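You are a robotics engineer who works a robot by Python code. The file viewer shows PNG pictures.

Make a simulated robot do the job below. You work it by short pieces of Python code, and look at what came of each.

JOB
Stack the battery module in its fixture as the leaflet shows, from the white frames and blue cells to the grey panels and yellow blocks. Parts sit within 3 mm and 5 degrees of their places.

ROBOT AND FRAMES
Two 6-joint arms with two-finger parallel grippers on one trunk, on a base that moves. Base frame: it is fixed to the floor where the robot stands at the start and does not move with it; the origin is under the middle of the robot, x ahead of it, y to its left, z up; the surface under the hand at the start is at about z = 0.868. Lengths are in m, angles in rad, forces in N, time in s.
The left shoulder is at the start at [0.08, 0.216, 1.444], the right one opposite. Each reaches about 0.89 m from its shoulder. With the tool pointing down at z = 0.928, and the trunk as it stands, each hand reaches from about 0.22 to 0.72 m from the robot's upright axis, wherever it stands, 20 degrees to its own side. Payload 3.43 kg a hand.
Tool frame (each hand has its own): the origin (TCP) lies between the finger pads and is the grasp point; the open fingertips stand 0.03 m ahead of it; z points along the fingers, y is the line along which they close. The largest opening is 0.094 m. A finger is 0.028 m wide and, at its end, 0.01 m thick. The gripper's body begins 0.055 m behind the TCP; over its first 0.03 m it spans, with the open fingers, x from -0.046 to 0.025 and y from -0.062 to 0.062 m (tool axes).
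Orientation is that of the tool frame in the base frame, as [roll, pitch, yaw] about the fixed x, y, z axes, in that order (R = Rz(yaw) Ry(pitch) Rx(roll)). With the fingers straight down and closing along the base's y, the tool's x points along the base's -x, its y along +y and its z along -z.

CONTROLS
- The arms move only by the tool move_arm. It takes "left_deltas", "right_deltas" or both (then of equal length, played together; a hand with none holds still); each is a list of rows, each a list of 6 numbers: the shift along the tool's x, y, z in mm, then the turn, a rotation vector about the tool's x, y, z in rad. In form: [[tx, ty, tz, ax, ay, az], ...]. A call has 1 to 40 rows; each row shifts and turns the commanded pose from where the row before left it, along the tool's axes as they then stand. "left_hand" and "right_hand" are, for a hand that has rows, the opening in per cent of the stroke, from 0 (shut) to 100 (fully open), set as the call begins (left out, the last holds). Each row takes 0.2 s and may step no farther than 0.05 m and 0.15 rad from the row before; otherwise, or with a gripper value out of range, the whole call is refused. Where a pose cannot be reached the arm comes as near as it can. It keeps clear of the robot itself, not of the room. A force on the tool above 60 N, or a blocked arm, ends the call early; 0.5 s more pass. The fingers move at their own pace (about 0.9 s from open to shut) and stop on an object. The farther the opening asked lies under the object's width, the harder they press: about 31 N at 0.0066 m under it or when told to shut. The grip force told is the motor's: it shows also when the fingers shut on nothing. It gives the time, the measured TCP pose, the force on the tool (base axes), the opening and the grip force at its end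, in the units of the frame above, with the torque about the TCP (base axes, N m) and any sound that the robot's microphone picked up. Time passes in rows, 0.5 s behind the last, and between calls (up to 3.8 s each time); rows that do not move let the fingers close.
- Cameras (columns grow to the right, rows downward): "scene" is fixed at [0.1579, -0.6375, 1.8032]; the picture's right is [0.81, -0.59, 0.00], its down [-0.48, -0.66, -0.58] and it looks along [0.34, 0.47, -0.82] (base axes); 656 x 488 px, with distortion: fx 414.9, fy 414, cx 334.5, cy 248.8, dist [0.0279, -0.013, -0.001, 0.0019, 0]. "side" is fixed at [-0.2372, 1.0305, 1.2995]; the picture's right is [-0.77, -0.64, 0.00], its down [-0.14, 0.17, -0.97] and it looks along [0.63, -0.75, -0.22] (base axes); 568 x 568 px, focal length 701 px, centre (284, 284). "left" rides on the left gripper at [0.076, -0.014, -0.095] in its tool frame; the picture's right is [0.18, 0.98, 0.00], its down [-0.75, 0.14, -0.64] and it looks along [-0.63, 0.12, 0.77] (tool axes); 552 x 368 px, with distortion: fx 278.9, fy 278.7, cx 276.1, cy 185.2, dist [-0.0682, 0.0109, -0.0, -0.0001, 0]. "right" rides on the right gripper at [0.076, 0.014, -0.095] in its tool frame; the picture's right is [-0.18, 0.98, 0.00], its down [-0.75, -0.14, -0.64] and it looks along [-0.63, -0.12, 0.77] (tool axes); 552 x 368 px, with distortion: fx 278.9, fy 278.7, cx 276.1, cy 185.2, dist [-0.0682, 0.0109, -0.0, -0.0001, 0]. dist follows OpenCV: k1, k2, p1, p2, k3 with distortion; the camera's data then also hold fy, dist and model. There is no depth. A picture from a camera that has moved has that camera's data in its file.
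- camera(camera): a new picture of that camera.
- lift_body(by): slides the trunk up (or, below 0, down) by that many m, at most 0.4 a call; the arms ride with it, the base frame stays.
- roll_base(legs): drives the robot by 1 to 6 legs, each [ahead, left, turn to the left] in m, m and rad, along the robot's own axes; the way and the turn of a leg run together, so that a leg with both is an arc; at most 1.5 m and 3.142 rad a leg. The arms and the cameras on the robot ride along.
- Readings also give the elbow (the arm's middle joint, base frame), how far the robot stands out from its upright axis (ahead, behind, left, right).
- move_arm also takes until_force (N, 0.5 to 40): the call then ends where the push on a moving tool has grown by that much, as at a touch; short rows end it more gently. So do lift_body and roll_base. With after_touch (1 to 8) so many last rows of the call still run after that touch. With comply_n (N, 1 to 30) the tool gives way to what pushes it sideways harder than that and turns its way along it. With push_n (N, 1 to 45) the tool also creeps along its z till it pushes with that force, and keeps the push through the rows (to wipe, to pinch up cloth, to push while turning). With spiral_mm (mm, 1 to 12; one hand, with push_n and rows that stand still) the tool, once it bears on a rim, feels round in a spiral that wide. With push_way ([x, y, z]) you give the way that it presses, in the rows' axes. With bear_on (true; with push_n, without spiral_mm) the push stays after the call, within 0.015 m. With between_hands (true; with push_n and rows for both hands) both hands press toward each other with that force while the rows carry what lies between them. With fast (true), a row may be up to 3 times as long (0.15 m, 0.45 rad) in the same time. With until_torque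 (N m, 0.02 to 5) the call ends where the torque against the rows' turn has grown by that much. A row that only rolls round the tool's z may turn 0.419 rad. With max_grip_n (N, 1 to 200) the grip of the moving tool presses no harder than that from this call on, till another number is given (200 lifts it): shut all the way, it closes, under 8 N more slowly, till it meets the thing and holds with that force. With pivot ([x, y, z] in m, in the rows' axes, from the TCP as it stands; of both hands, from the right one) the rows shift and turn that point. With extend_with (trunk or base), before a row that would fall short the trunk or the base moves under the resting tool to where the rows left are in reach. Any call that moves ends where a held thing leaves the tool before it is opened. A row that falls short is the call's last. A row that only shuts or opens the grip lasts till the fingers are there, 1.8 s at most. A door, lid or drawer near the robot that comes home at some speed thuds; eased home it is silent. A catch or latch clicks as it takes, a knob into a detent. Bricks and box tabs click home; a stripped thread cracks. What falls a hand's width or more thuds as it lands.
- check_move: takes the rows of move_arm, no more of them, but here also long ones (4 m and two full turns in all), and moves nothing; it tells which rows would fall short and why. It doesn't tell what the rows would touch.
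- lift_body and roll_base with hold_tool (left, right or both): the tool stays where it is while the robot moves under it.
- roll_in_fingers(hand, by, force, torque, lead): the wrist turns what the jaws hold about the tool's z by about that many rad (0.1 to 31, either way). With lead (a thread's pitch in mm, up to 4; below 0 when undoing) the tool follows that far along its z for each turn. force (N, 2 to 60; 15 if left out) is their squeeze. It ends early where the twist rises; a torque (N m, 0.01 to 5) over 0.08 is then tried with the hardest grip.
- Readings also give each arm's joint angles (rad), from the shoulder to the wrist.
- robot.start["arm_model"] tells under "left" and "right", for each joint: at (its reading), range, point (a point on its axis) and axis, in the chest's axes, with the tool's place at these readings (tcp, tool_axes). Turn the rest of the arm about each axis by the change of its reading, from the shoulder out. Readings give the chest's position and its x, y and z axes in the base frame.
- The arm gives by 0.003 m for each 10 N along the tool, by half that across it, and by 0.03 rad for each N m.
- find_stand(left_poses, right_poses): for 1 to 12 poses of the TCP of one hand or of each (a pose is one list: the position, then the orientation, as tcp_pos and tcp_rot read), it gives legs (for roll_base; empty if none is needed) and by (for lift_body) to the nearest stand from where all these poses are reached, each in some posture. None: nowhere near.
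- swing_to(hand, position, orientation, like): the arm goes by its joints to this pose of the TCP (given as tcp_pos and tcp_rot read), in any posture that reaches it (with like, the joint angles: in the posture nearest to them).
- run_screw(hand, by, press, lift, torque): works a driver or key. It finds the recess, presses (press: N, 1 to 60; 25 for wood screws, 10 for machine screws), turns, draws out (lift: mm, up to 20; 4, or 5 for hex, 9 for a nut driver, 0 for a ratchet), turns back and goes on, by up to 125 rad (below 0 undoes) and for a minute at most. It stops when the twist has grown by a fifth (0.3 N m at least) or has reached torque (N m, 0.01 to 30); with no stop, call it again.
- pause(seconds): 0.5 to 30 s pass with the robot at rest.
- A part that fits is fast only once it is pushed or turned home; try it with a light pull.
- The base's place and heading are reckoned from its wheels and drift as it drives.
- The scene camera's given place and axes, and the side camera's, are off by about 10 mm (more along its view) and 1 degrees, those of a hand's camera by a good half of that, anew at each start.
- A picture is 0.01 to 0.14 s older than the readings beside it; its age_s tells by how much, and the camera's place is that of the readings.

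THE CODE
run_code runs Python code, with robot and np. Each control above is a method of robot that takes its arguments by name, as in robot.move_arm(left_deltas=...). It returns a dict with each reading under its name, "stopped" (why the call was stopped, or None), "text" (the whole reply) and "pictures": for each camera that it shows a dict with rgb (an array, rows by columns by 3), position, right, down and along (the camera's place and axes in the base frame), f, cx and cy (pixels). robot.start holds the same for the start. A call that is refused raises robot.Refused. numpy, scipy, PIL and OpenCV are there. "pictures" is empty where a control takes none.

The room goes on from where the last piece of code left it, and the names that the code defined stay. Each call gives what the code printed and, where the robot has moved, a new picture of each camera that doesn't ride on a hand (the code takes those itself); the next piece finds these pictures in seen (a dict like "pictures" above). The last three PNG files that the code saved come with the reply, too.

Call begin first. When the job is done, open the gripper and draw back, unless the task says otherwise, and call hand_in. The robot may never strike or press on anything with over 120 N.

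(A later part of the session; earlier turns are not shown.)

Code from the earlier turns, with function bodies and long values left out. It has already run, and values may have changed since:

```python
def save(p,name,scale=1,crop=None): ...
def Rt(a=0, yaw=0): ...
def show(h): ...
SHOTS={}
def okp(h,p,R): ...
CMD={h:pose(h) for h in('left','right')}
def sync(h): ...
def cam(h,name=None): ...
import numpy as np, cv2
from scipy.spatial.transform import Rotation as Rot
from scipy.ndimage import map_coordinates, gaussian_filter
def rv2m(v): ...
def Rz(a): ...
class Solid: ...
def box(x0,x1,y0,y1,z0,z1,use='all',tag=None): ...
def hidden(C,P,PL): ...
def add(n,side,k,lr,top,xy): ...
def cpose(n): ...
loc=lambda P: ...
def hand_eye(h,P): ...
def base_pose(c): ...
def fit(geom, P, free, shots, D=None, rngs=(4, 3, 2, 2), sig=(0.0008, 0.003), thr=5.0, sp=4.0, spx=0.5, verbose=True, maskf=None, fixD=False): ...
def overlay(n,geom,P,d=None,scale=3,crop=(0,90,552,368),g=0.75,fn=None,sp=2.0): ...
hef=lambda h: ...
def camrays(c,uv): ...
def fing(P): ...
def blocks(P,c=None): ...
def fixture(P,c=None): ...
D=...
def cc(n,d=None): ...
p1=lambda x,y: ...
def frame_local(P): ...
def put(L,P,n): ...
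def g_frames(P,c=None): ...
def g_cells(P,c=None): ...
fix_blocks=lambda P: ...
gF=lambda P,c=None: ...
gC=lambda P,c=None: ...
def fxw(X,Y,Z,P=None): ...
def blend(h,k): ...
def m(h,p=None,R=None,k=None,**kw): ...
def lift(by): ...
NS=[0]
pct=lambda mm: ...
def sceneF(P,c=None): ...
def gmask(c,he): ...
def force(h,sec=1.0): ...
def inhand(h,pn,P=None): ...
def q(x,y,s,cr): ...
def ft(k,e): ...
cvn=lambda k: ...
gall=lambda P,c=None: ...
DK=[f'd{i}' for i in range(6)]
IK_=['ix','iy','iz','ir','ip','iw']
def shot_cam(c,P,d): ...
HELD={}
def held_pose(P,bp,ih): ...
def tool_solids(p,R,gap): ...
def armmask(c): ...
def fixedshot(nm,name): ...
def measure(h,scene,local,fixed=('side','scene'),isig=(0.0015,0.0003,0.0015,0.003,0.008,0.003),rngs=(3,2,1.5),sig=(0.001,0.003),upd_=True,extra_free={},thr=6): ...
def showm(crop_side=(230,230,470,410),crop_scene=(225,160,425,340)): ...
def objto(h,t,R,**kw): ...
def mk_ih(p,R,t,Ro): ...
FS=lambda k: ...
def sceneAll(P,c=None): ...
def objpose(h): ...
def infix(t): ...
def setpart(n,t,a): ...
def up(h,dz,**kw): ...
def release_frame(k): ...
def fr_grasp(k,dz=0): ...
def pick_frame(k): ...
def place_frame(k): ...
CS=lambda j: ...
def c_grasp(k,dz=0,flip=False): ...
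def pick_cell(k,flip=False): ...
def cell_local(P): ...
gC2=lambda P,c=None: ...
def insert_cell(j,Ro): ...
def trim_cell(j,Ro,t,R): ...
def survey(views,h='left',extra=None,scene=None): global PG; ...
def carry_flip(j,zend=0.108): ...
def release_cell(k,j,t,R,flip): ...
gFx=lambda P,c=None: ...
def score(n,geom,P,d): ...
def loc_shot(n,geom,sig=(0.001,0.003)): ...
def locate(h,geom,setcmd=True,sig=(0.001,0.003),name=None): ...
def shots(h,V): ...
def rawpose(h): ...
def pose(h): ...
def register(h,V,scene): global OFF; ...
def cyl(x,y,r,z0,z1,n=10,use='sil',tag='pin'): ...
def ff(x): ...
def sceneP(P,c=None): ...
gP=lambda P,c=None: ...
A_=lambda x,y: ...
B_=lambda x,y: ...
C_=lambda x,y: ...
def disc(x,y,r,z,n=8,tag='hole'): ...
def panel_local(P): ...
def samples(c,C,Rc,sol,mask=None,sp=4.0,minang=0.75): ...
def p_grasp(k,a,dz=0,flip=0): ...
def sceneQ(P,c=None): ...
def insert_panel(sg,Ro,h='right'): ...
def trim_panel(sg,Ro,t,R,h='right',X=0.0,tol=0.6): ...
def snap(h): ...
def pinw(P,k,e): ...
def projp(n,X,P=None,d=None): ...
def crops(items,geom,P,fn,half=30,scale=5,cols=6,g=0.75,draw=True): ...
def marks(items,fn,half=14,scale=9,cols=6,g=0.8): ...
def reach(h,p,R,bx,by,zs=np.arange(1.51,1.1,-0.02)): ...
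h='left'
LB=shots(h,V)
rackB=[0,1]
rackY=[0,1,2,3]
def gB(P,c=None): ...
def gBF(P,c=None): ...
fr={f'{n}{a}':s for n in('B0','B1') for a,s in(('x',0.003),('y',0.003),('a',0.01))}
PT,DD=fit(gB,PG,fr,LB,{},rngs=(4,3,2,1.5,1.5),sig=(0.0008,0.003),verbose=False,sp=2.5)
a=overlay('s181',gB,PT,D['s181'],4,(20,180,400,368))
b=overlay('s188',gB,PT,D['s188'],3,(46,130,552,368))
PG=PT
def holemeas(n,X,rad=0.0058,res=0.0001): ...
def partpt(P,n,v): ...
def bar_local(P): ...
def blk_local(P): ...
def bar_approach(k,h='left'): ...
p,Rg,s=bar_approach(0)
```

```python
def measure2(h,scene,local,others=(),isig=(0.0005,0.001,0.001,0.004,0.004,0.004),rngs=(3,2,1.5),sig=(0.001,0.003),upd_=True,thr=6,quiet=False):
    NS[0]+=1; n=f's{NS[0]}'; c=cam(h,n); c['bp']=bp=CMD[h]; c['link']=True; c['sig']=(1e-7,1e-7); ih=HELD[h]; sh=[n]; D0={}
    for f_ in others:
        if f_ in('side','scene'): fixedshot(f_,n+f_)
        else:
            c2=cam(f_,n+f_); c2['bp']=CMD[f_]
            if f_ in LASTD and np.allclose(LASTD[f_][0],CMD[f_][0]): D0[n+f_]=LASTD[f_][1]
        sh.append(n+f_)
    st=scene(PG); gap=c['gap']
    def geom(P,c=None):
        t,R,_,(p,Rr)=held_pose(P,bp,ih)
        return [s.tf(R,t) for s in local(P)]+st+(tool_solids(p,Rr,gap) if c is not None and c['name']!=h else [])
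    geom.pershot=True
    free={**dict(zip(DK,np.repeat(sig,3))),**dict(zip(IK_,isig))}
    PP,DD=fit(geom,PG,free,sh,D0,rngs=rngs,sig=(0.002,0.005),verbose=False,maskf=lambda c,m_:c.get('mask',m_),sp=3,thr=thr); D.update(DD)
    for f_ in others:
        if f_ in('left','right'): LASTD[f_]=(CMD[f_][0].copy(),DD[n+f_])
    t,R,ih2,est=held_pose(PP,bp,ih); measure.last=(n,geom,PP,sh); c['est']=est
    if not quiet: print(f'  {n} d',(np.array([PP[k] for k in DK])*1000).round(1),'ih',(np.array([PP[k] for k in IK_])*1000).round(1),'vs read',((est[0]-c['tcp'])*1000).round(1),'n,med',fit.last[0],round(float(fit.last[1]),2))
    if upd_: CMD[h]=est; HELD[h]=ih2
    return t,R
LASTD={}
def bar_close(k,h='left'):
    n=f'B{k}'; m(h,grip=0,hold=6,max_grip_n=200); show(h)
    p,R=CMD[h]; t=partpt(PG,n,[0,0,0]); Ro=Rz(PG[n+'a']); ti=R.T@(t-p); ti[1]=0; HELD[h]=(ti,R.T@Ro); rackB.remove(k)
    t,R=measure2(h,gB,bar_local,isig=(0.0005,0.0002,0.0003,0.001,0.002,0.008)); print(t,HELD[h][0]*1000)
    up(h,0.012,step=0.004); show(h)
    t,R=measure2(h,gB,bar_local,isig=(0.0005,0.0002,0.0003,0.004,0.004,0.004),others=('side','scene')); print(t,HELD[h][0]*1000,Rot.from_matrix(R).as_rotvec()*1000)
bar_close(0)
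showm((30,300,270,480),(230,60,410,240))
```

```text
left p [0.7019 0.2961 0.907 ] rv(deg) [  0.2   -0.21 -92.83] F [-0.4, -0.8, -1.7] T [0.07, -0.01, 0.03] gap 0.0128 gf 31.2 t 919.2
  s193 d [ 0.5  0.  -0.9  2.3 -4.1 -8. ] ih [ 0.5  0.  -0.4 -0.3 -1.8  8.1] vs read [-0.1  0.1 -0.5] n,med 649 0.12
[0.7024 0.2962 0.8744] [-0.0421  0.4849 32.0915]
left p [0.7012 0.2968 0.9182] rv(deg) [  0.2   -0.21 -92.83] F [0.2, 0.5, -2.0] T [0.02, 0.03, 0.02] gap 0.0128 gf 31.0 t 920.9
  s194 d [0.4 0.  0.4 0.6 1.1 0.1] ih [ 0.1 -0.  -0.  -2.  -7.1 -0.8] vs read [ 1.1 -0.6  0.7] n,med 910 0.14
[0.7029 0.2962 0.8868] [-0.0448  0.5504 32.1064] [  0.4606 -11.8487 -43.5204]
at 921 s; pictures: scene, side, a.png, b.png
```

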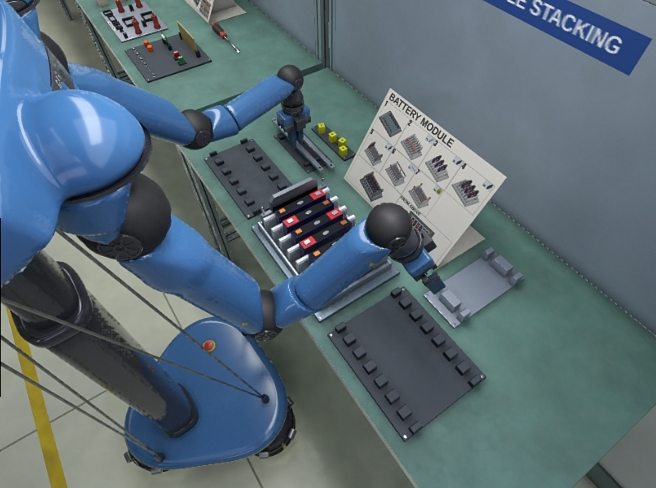

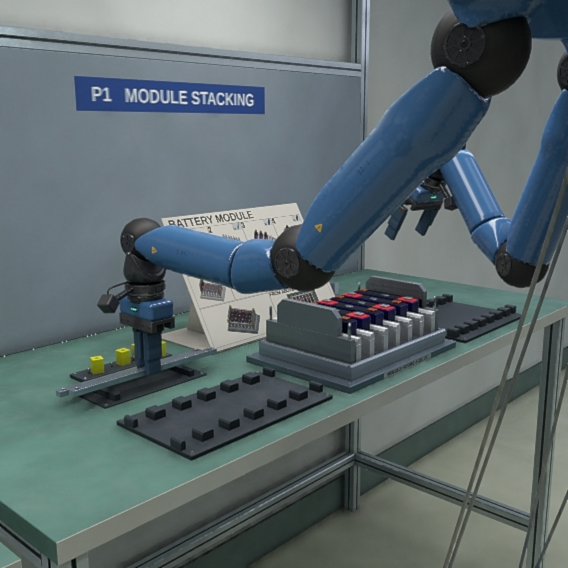

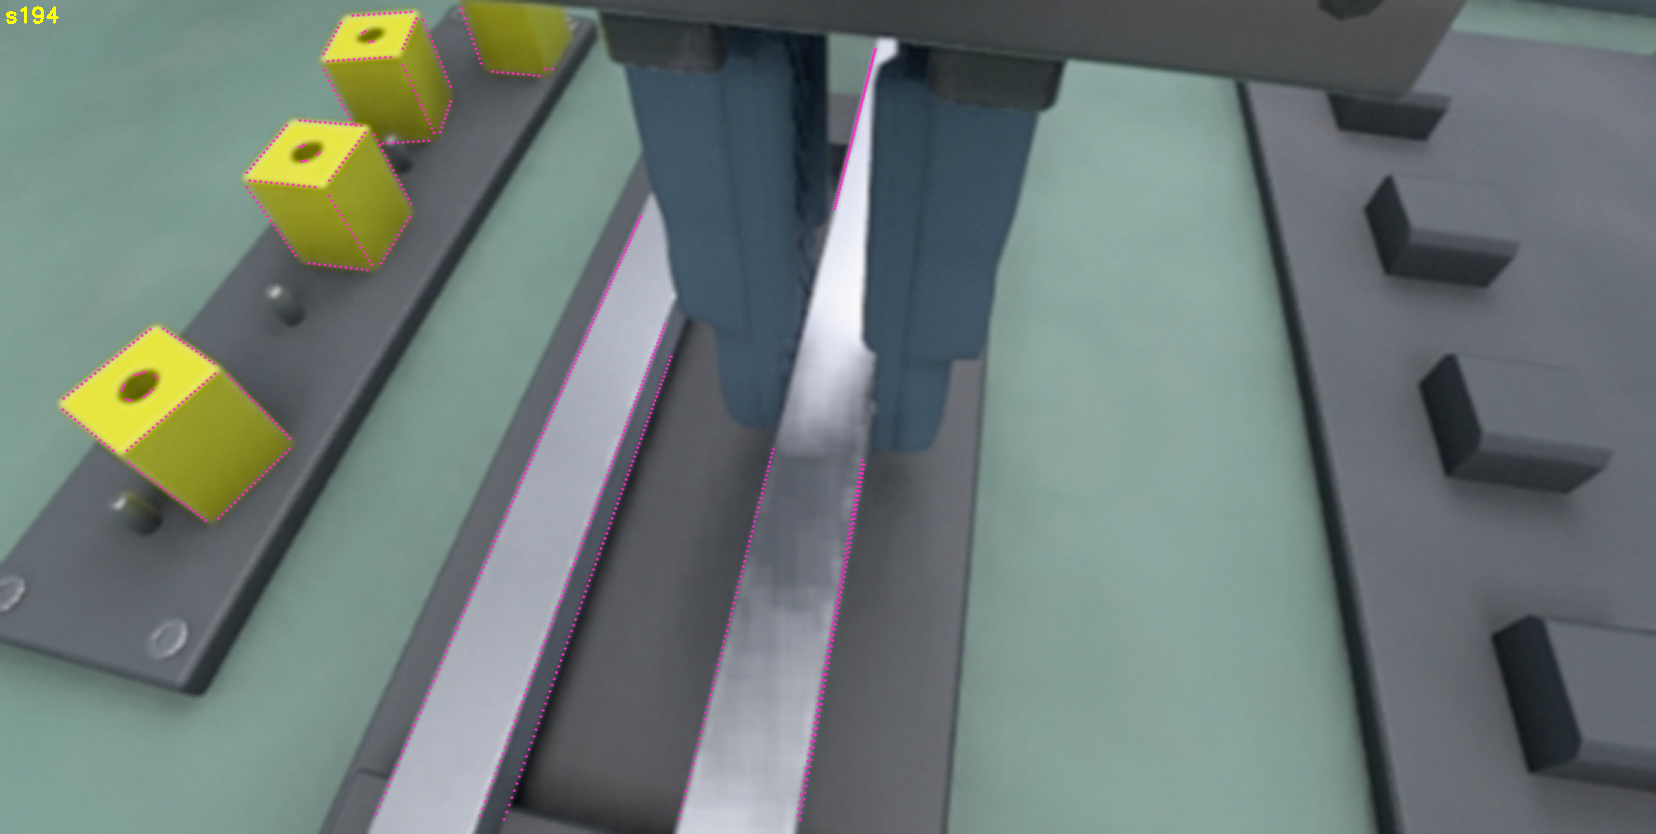

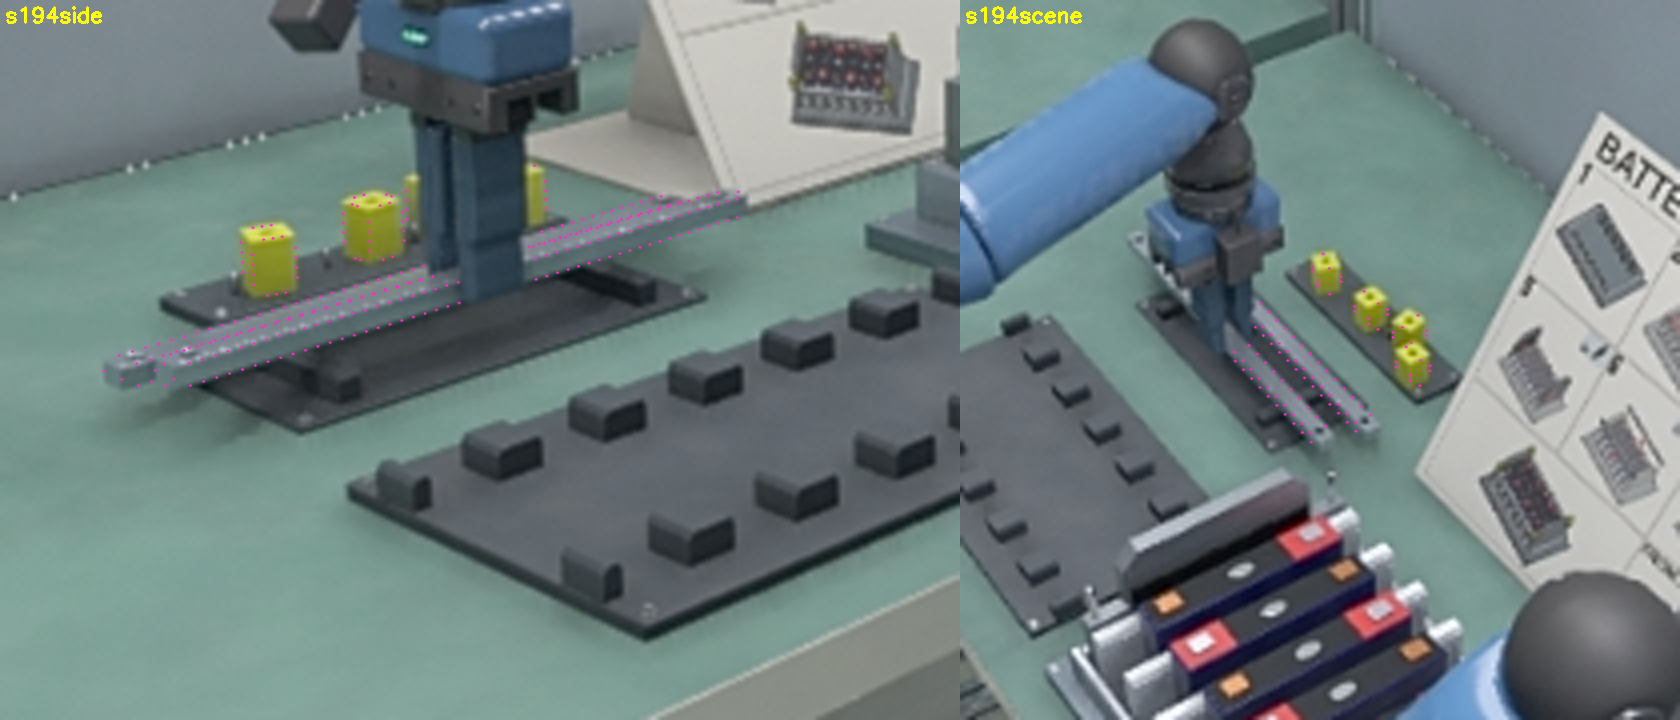

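```python
up(h,0.03); lift(0.11); show('left'); show('right')
# remove poorly determined roll estimate
def level_bar(h='left'):
    ti,Ri=HELD[h]; y=Ri[:,1]; z0=np.array([0,0,-1.]); z=z0-y*(z0@y); z/=np.linalg.norm(z); HELD[h]=(ti,np.c_[np.cross(y,z),y,z])
level_bar()
def bar_target(side):
    a,b=(pinw(PG,0,-1),pinw(PG,1,1)) if side<0 else (pinw(PG,0,1),pinw(PG,1,-1))
    d=a-b; return (a+b)/2,Rz(np.arctan2(-d[0],d[1])),a,b
c0,Rb,pa,pb=bar_target(-1); print(c0,infix(c0))
m(h,[0.60,0.15,1.05],step=0.025); objto(h,np.r_[c0[:2],1.008],Rb,step=0.025); show(h)
print([okp('right',p,Rt(a,yw)) for p,a,yw in (([0.43,-0.26,1.04],0.1,0.7),([0.43,-0.27,1.04],0.0,0.7),([0.44,-0.26,1.04],0.2,0.3))])
```

```text
trunk [-0.837, 0.003] None
left p [0.7004 0.2973 1.0577] rv(deg) [  0.38  -0.22 -92.83] F [-0.3, 0.8, -1.5] T [-0.02, 0.01, 0.02] gap 0.0128 gf 31.3 t 924.7
right p [ 0.5784 -0.3709  1.2014] rv(deg) [ -2.75 -28.5  -10.68] F [0.7, 0.0, 0.9] T [0.0, -0.03, 0.01] gap 0.0937 gf 0.1 t 924.7
[ 0.4354 -0.0823  0.9712] [-95.1  -0.5  97.2]
left p [ 0.4341 -0.0854  1.0405] rv(deg) [  0.3   -0.12 -92.83] F [0.5, 0.3, -1.3] T [-0.01, -0.05, -0.03] gap 0.0128 gf 31.4 t 930.6
[(np.True_, array([1.62, 0.98, 0.39, 2.77, 0.05, 2.09])), (np.False_, array([ 1.64,  1.03,  0.42,  2.86, -0.01,  2.08])), (np.True_, array([1.61, 0.94, 0.36, 2.75, 0.18, 2.48]))]
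at 931 s; pictures: scene, side
```

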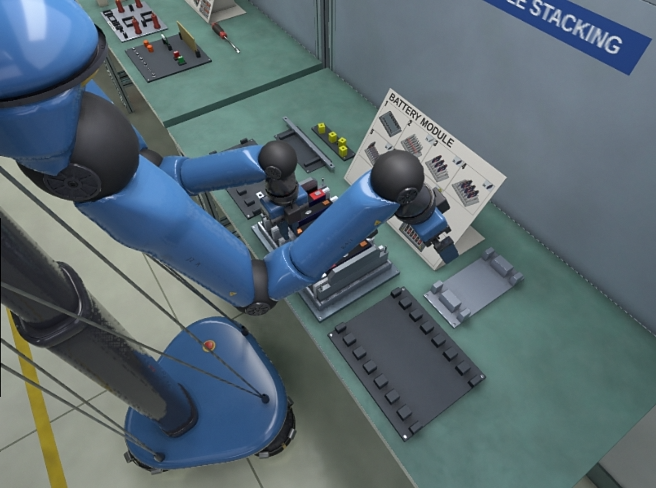

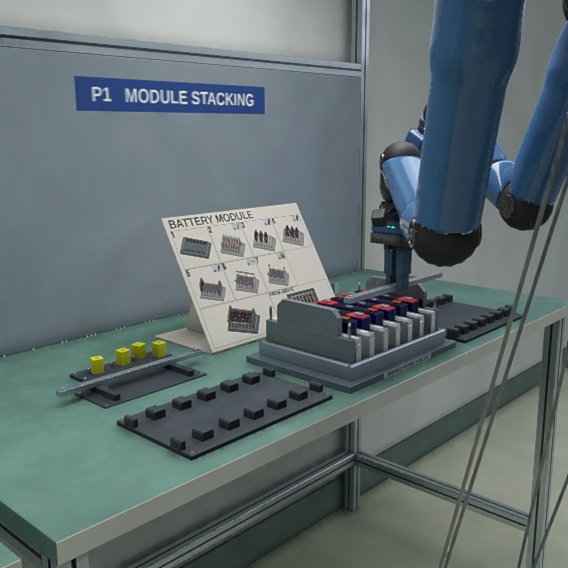

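```python
t,R=measure2(h,sceneQ,bar_local,isig=(0.0003,0.0003,0.0003,0.004,0.0005,0.002),others=('side',))
objto(h,np.r_[c0[:2],0.980],Rb,step=0.008,until_force=4)
m('right',[0.50,-0.34,1.10],Rt(0.3,0.3)); m('right',[0.46,-0.265,1.05],Rt(0.15,0.6)); sync('right')
locate('right',sceneQ)
def bar_err(t,R,side):
    c0,Rb,pa,pb=bar_target(side); A=t+R@[0,PG['Bp'],0]; B=t+R@[0,-PG['Bp'],0]
    ea=(A-pa)@Rb*1000; eb=(B-pb)@Rb*1000; print('     left hole - pin top',ea.round(2),' right hole - pin top',eb.round(2)); return ea,eb
t,R=measure2(h,sceneQ,bar_local,isig=(0.0003,0.001,0.0005,0.004,0.0005,0.002),others=('right','side')); bar_err(t,R,-1)
def showb():
    n,geom,PP,sh=measure.last; overlay(n,geom,PP,D[n],fn='a.png')
    for s in sh[1:]:
        if s.endswith('right'): overlay(s,geom,PP,D[s],fn='b.png')
        if s.endswith('side'): overlay(s,geom,PP,D[s],7,(240,260,460,380),fn='c.png',sp=3)
showb()
```

```text
s195 d [-0.1 -1.3  0.2  3.1 -6.6  0.2] ih [-0.2 -0.   0.4  1.6 -0.  -1.4] vs read [0.3 0.3 0. ] n,med 1831 0.31
  s196 loc d [ 1.5  0.6 -0.1  1.1 -0.2 -2.7] vs reading [ 1.5  0.6 -0.1] n,med,score 513 0.26 324
  s197 d [ 1.1 -0.1 -1.   2.9 -3.8  1.1] ih [-0.2  1.1  0.7 -5.4 -0.  -1.7] vs read [-1.4 -3.2 -0.2] n,med 1923 0.4
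     left hole - pin top [1.18 1.63 8.1 ]  right hole - pin top [1.   0.74 8.82]
at 937 s; pictures: scene, side, a.png, b.png, c.png
```

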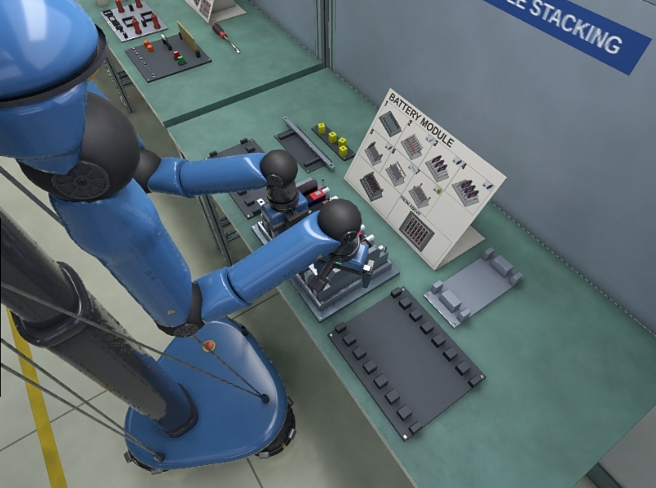

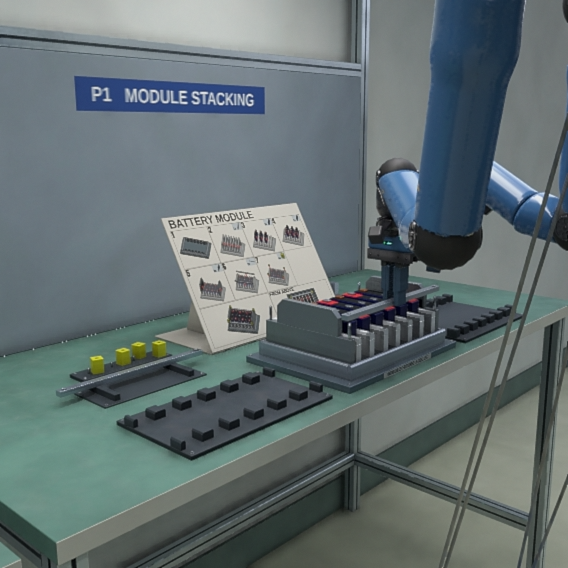

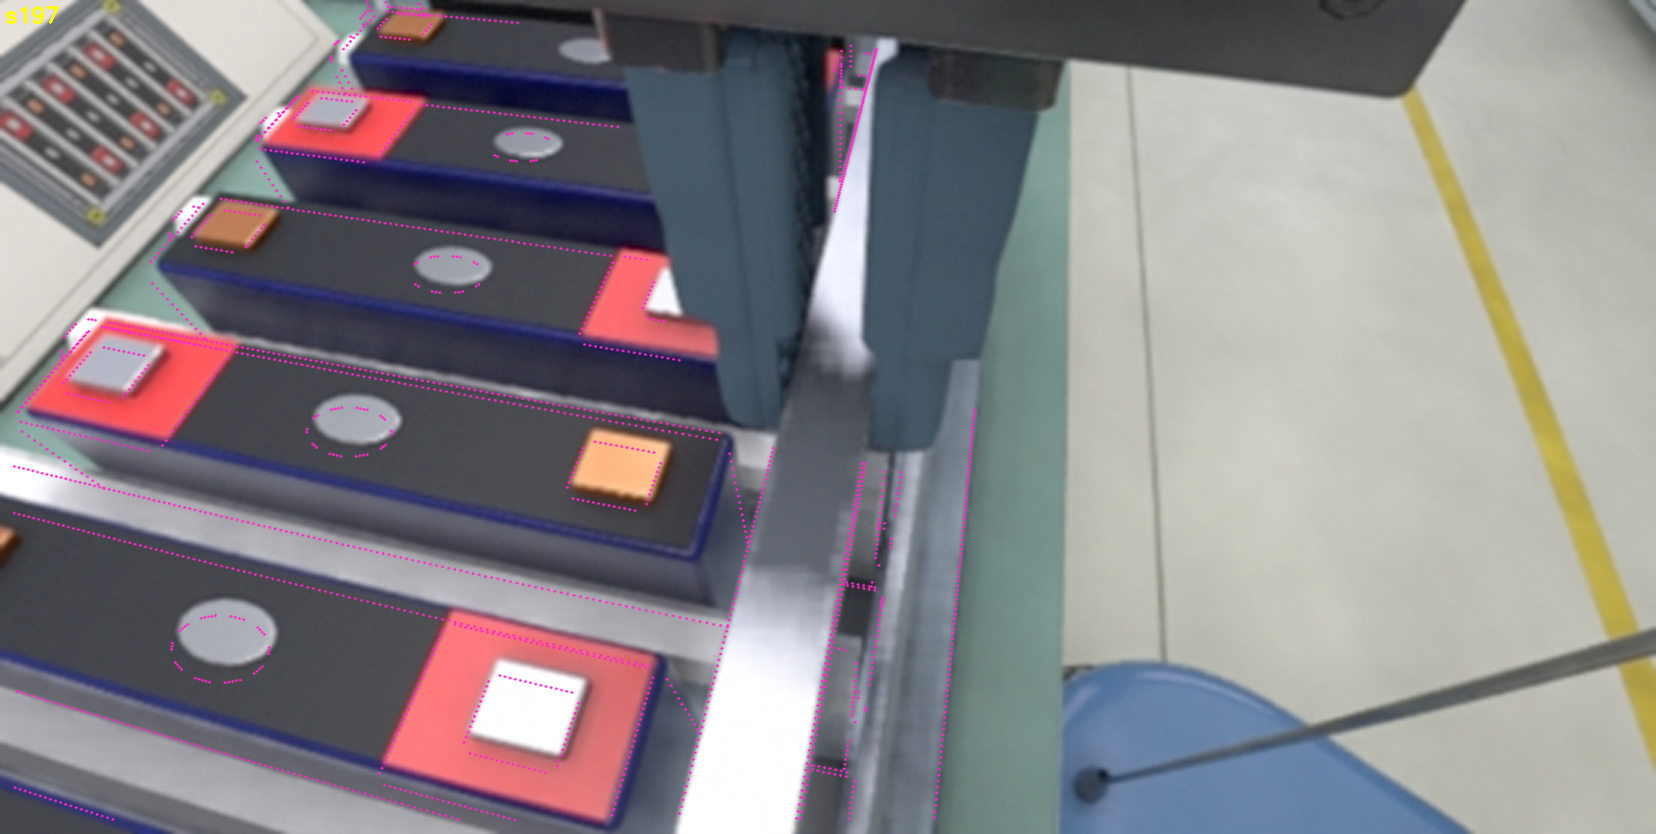

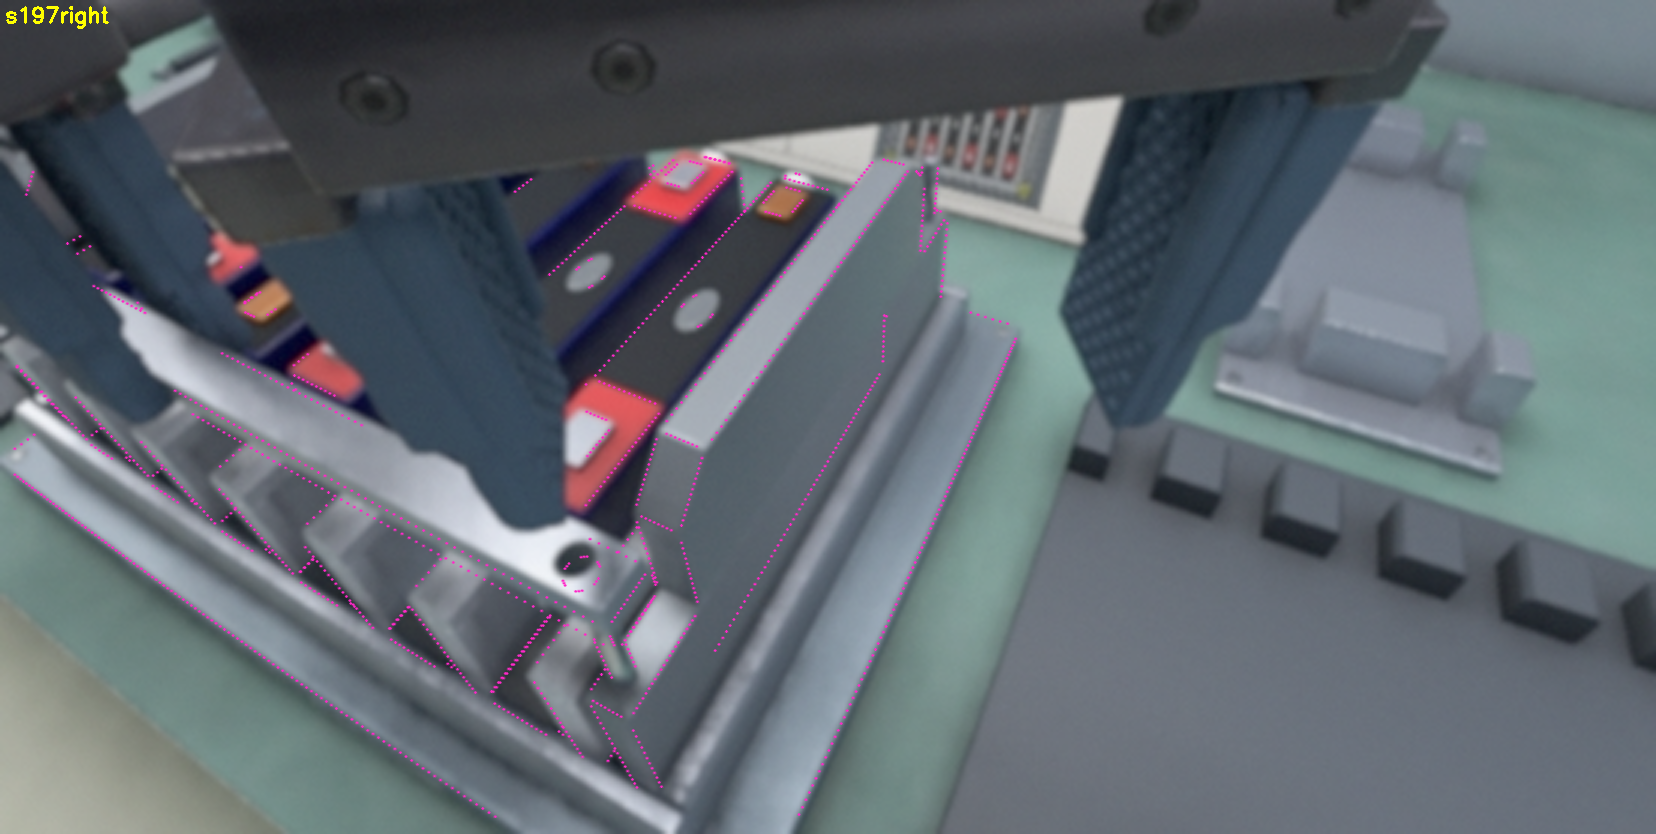

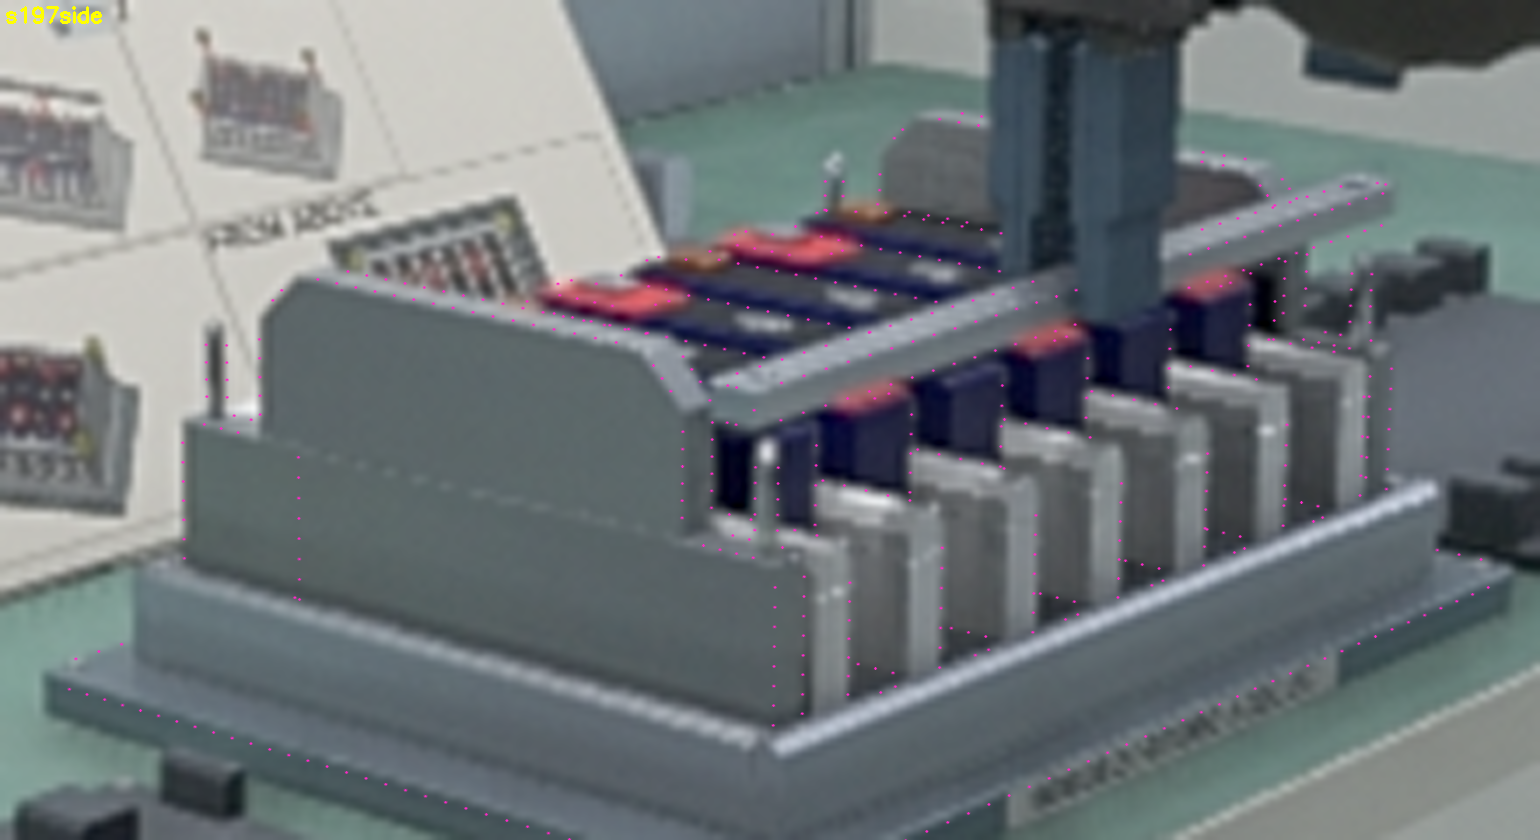

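```python
def measure3(h,scene,local,**kw):
    ih=HELD[h]; st=scene(PG); p,R=CMD[h]
    occ=[Solid(s.tf(R@ih[1],p+R@ih[0]).V,None) for s in local(PG)[:1]]
    import io,contextlib
    with contextlib.redirect_stdout(io.StringIO()) as f_: locate(h,lambda P,c=None:st+occ,sig=(0.0015,0.003))
    d=(CMD[h][0]-p)*1000
    if np.abs(d).max()>1.5: print('   prelocate shift',d.round(1))
    return measure2(h,scene,local,**kw)
ti,Ri=HELD[h]; Ri0=Ri@rv2m([0.0054,0,0.0017]); HELD[h]=(ti-Ri0@np.array([-0.0002,0.0011,0.0007]),Ri0); print(HELD[h])
t,R=measure3(h,sceneQ,bar_local,isig=(0.0003,0.001,0.0005,0.006,0.0005,0.002),others=('right','side'),rngs=(4,3,2,1.5)); bar_err(t,R,-1); showb()
```

```text
(array([-0.0001,  0.0004,  0.0317]), array([[ 0.001 ,  1.    , -0.0003],
       [ 1.    , -0.001 , -0.    ],
       [-0.    , -0.0003, -1.    ]]))
   prelocate shift [0.2 2.6 0.6]
  s199 d [ 0.1  0.1  0.  -1.8  1.  -0.2] ih [-0.2  0.2  1.  -5.4 -0.  -0.9] vs read [-1.  -0.5  0.4] n,med 2523 0.3
     left hole - pin top [0.7  3.27 8.21]  right hole - pin top [ 1.86  2.39 10.53]
at 937 s; pictures: a.png, b.png, c.png
```

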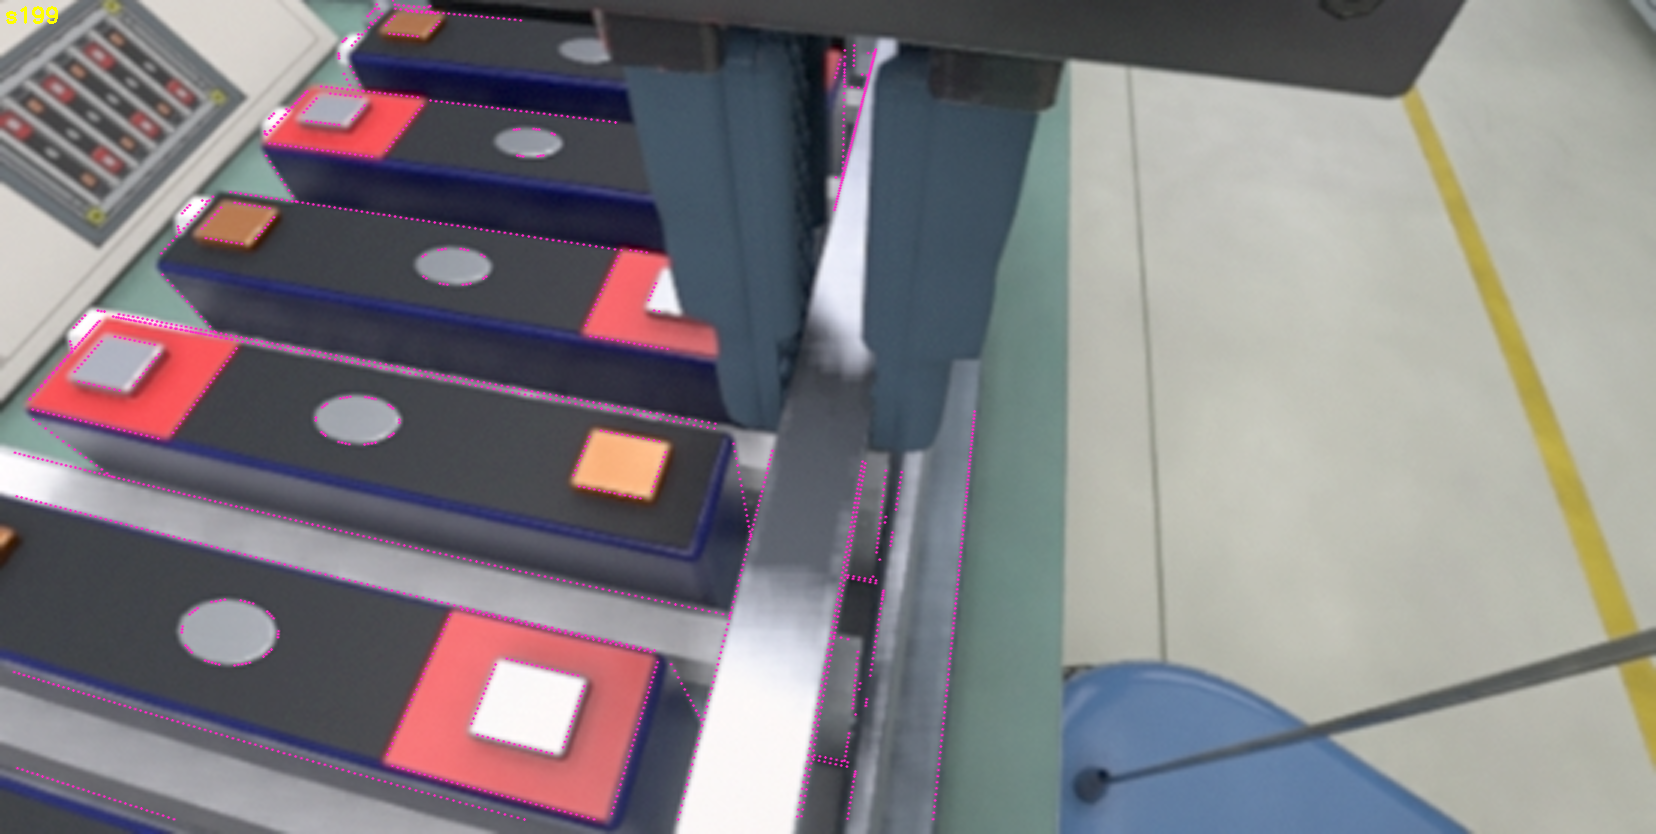

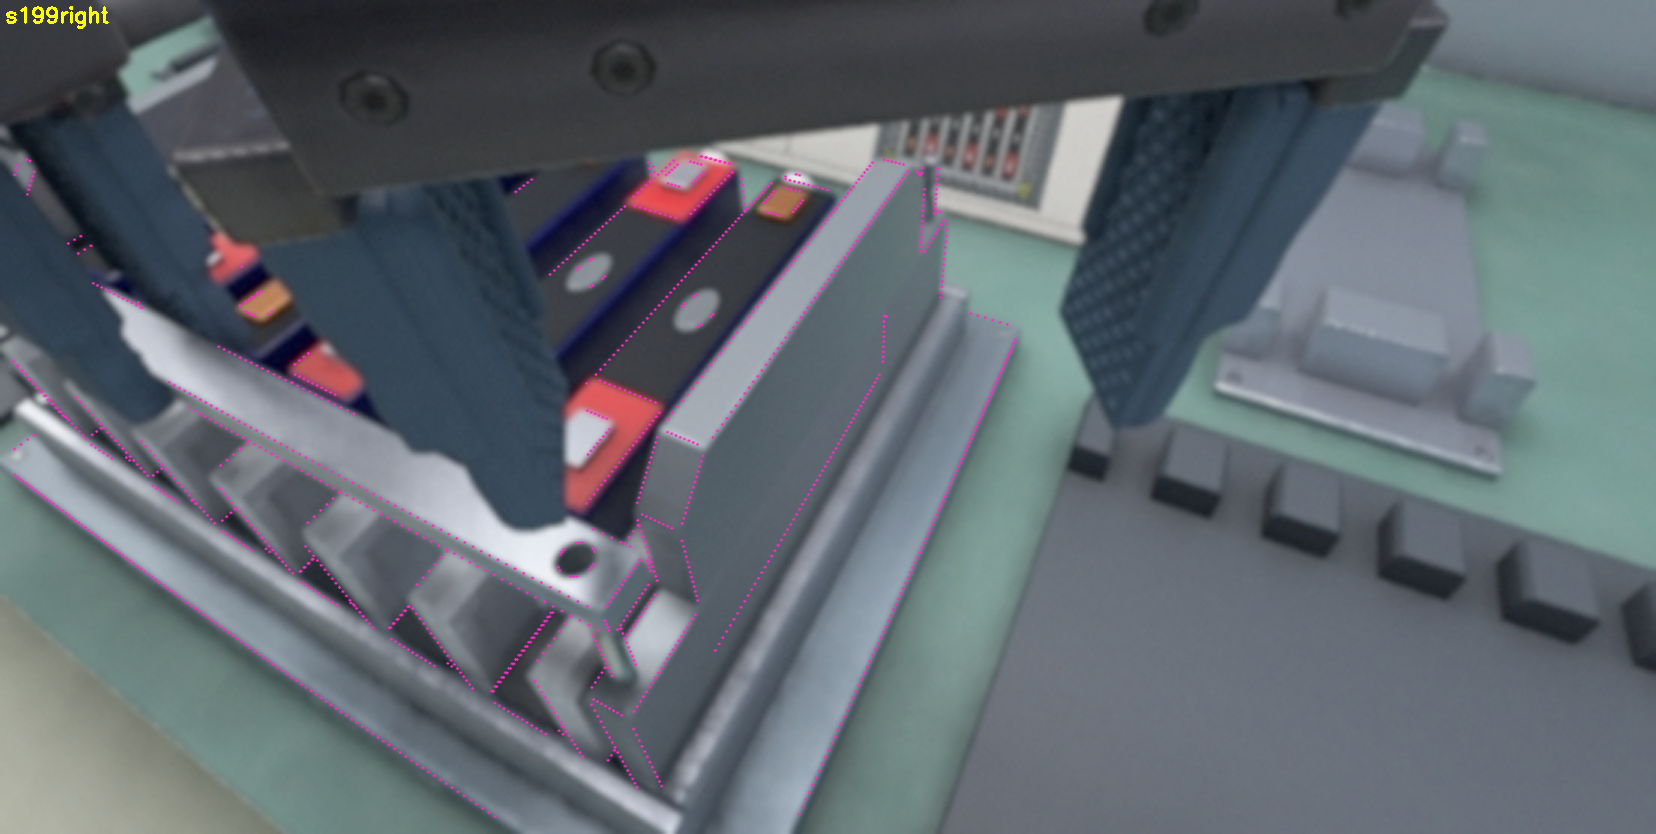

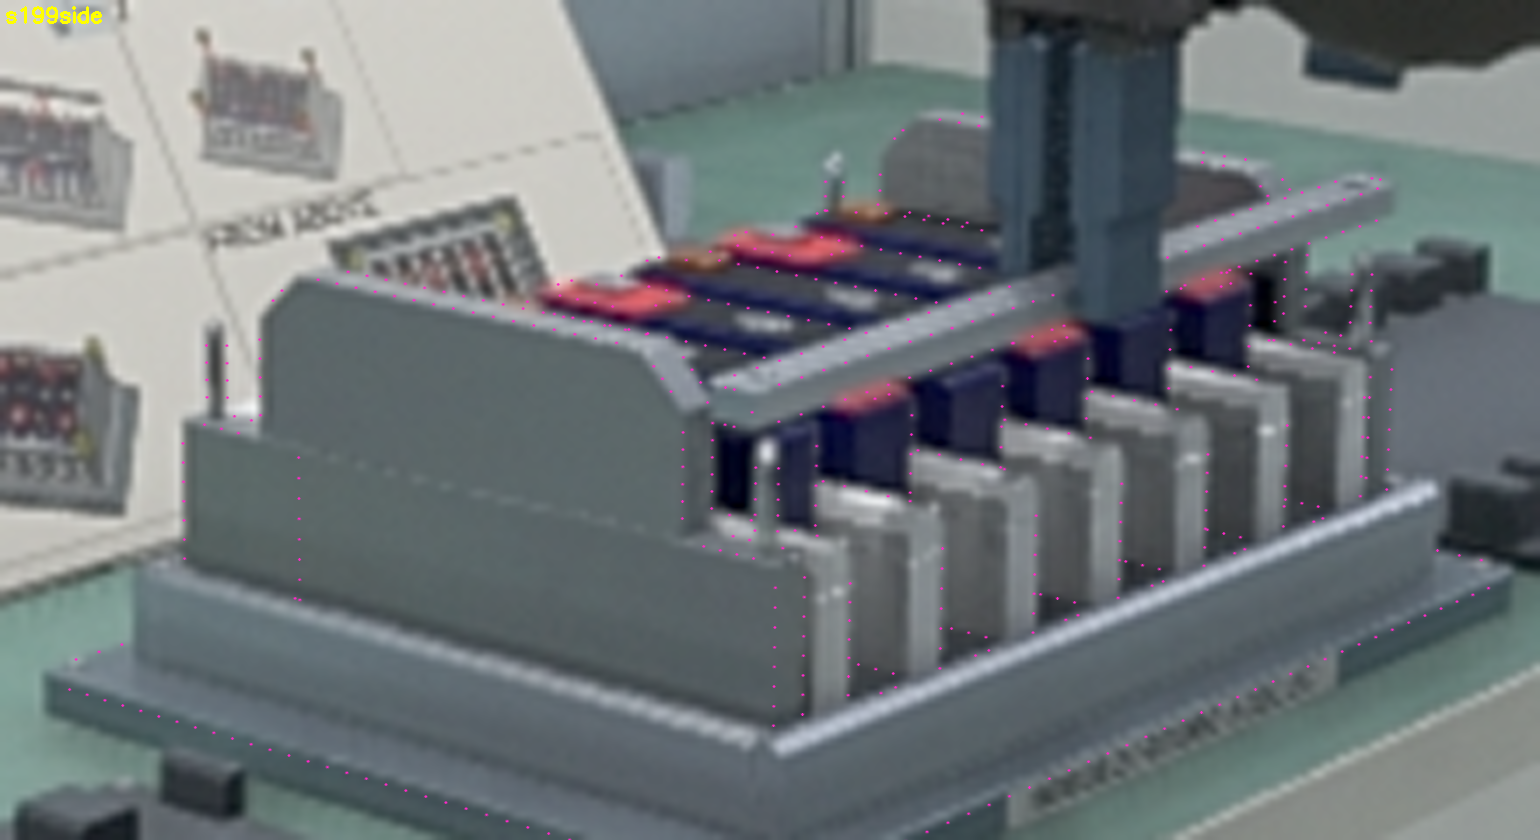

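```python
ISB=(0.0002,0.0004,0.0003,0.002,0.0003,0.001)
def bar_align(side,dz=0.0035,n=6,others=('right','side'),tol=0.45):
    c0,Rb,pa,pb=bar_target(side)
    for i in range(n):
        r=objto(h,c0+[0,0,dz],Rb,step=0.004,hold=3)
        t,R=measure3(h,sceneQ,bar_local,isig=ISB,others=others); ea,eb=bar_err(t,R,side)
        if max(abs(ea[0]),abs(eb[0]))<tol and abs(ea[1]+eb[1])/2<tol: break
    return t,R
t,R=bar_align(-1); show(h)
```

```text
s201 d [ 0.1 -0.   0.1 -0.5  0.9  0.2] ih [-0.   0.   0.   0.4  0.  -0.1] vs read [-0.9 -0.7 -0.2] n,med 2438 0.28
     left hole - pin top [-0.5   0.72  1.84]  right hole - pin top [ 0.51 -0.17  3.02]
  s203 d [ 0.  -0.   0.1  0.7  0.2  0.2] ih [ 0.   0.  -0.1  0.5 -0.  -0.1] vs read [-0.   0.1  1.3] n,med 2470 0.27
     left hole - pin top [0.92 0.69 4.32]  right hole - pin top [-0.4  -0.19  3.27]
  s205 d [ 0.  -0.1  0.   0.6  0.1  0.5] ih [ 0.   0.  -0.  -0.6 -0.  -0.1] vs read [-1.1  0.5 -0.2] n,med 2465 0.27
     left hole - pin top [-1.42  0.38  3.33]  right hole - pin top [-0.3  -0.51  3.45]
  s207 d [ 0.  -0.1  0.   0.4  0.3  0.5] ih [-0.  -0.1  0.   0.3 -0.  -0.1] vs read [-1.1  0.6  0.1] n,med 2462 0.28
     left hole - pin top [-0.72  0.2   4.26]  right hole - pin top [-0.36 -0.69  3.97]
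  s209 d [ 0.  -0.   0.   0.5  0.5  0.2] ih [-0.   0.2 -0.1  0.3 -0.  -0.2] vs read [0.7 0.8 0.6] n,med 2475 0.29
     left hole - pin top [ 1.02 -0.01  4.04]  right hole - pin top [-0.89 -0.89  2.14]
  s211 d [ 0.1  0.   0.  -0.6  0.8  0.3] ih [ 0.  -0.   0.1 -0.5  0.   0.2] vs read [ 1.4 -0.  -0.5] n,med 2465 0.26
     left hole - pin top [0.7  0.68 2.47]  right hole - pin top [ 0.97 -0.21  4.3 ]
left p [ 0.4347 -0.0823  1.0059] rv(deg) [ -0.52   0.08 -92.37] F [0.0, -0.1, -0.6] T [-0.04, 0.01, -0.02] gap 0.0128 gf 30.9 t 942.7
at 943 s; pictures: scene, side
```

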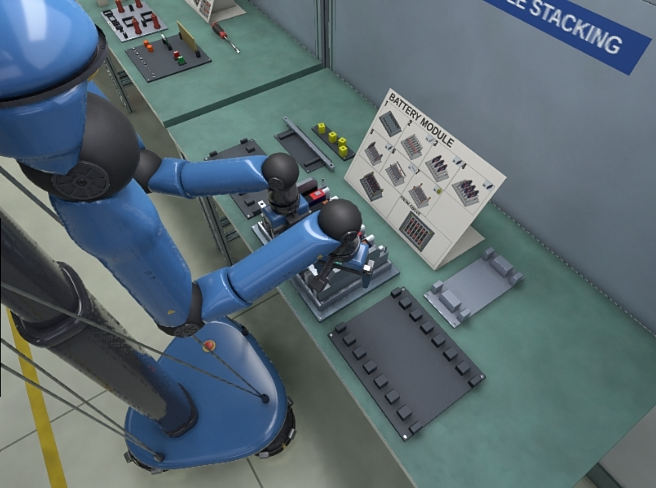

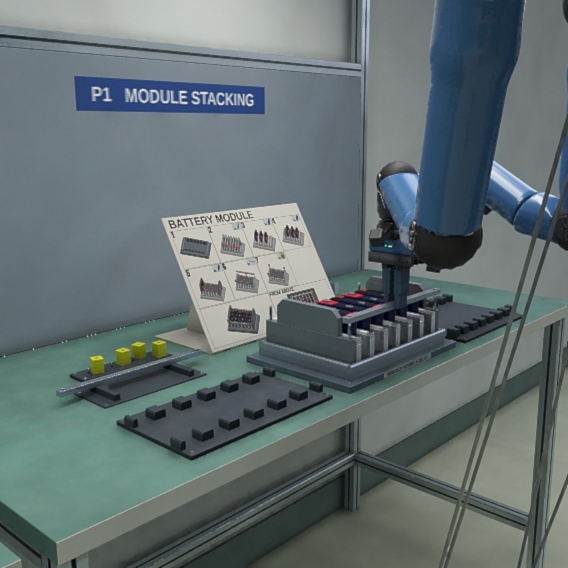

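```python
def half_to(h,t,R,dz,g=0.5,**kw):
    t0,R0=objpose(h); Rn=rv2m(g*Rot.from_matrix(R@R0.T).as_rotvec())@R0; tn=t0+g*(t-t0); tn[2]=t0[2]+dz; return objto(h,tn,Rn,**kw)
r=half_to(h,c0,Rb,-0.009,step=0.002,until_force=3); show(h)
t,R=measure3(h,sceneQ,bar_local,isig=(0.0002,0.0004,0.0005,0.01,0.0003,0.002),others=('right','side')); bar_err(t,R,-1); showb()
```

```text
left p [ 0.4347 -0.0836  0.9962] rv(deg) [ -0.52   0.08 -92.37] F [0.4, -0.7, -1.2] T [0.06, -0.03, -0.03] gap 0.0128 gf 31.1 t 944.7
  s213 d [ 0.1  0.   0.  -0.8  0.8  0.3] ih [ 0.   0.2 -0.   3.7  0.   1. ] vs read [0.5 1.2 0.3] n,med 2451 0.3
     left hole - pin top [-0.23  0.77 -6.13]  right hole - pin top [ 0.23 -0.12 -4.97]
at 945 s; pictures: scene, side, a.png, b.png, c.png
```

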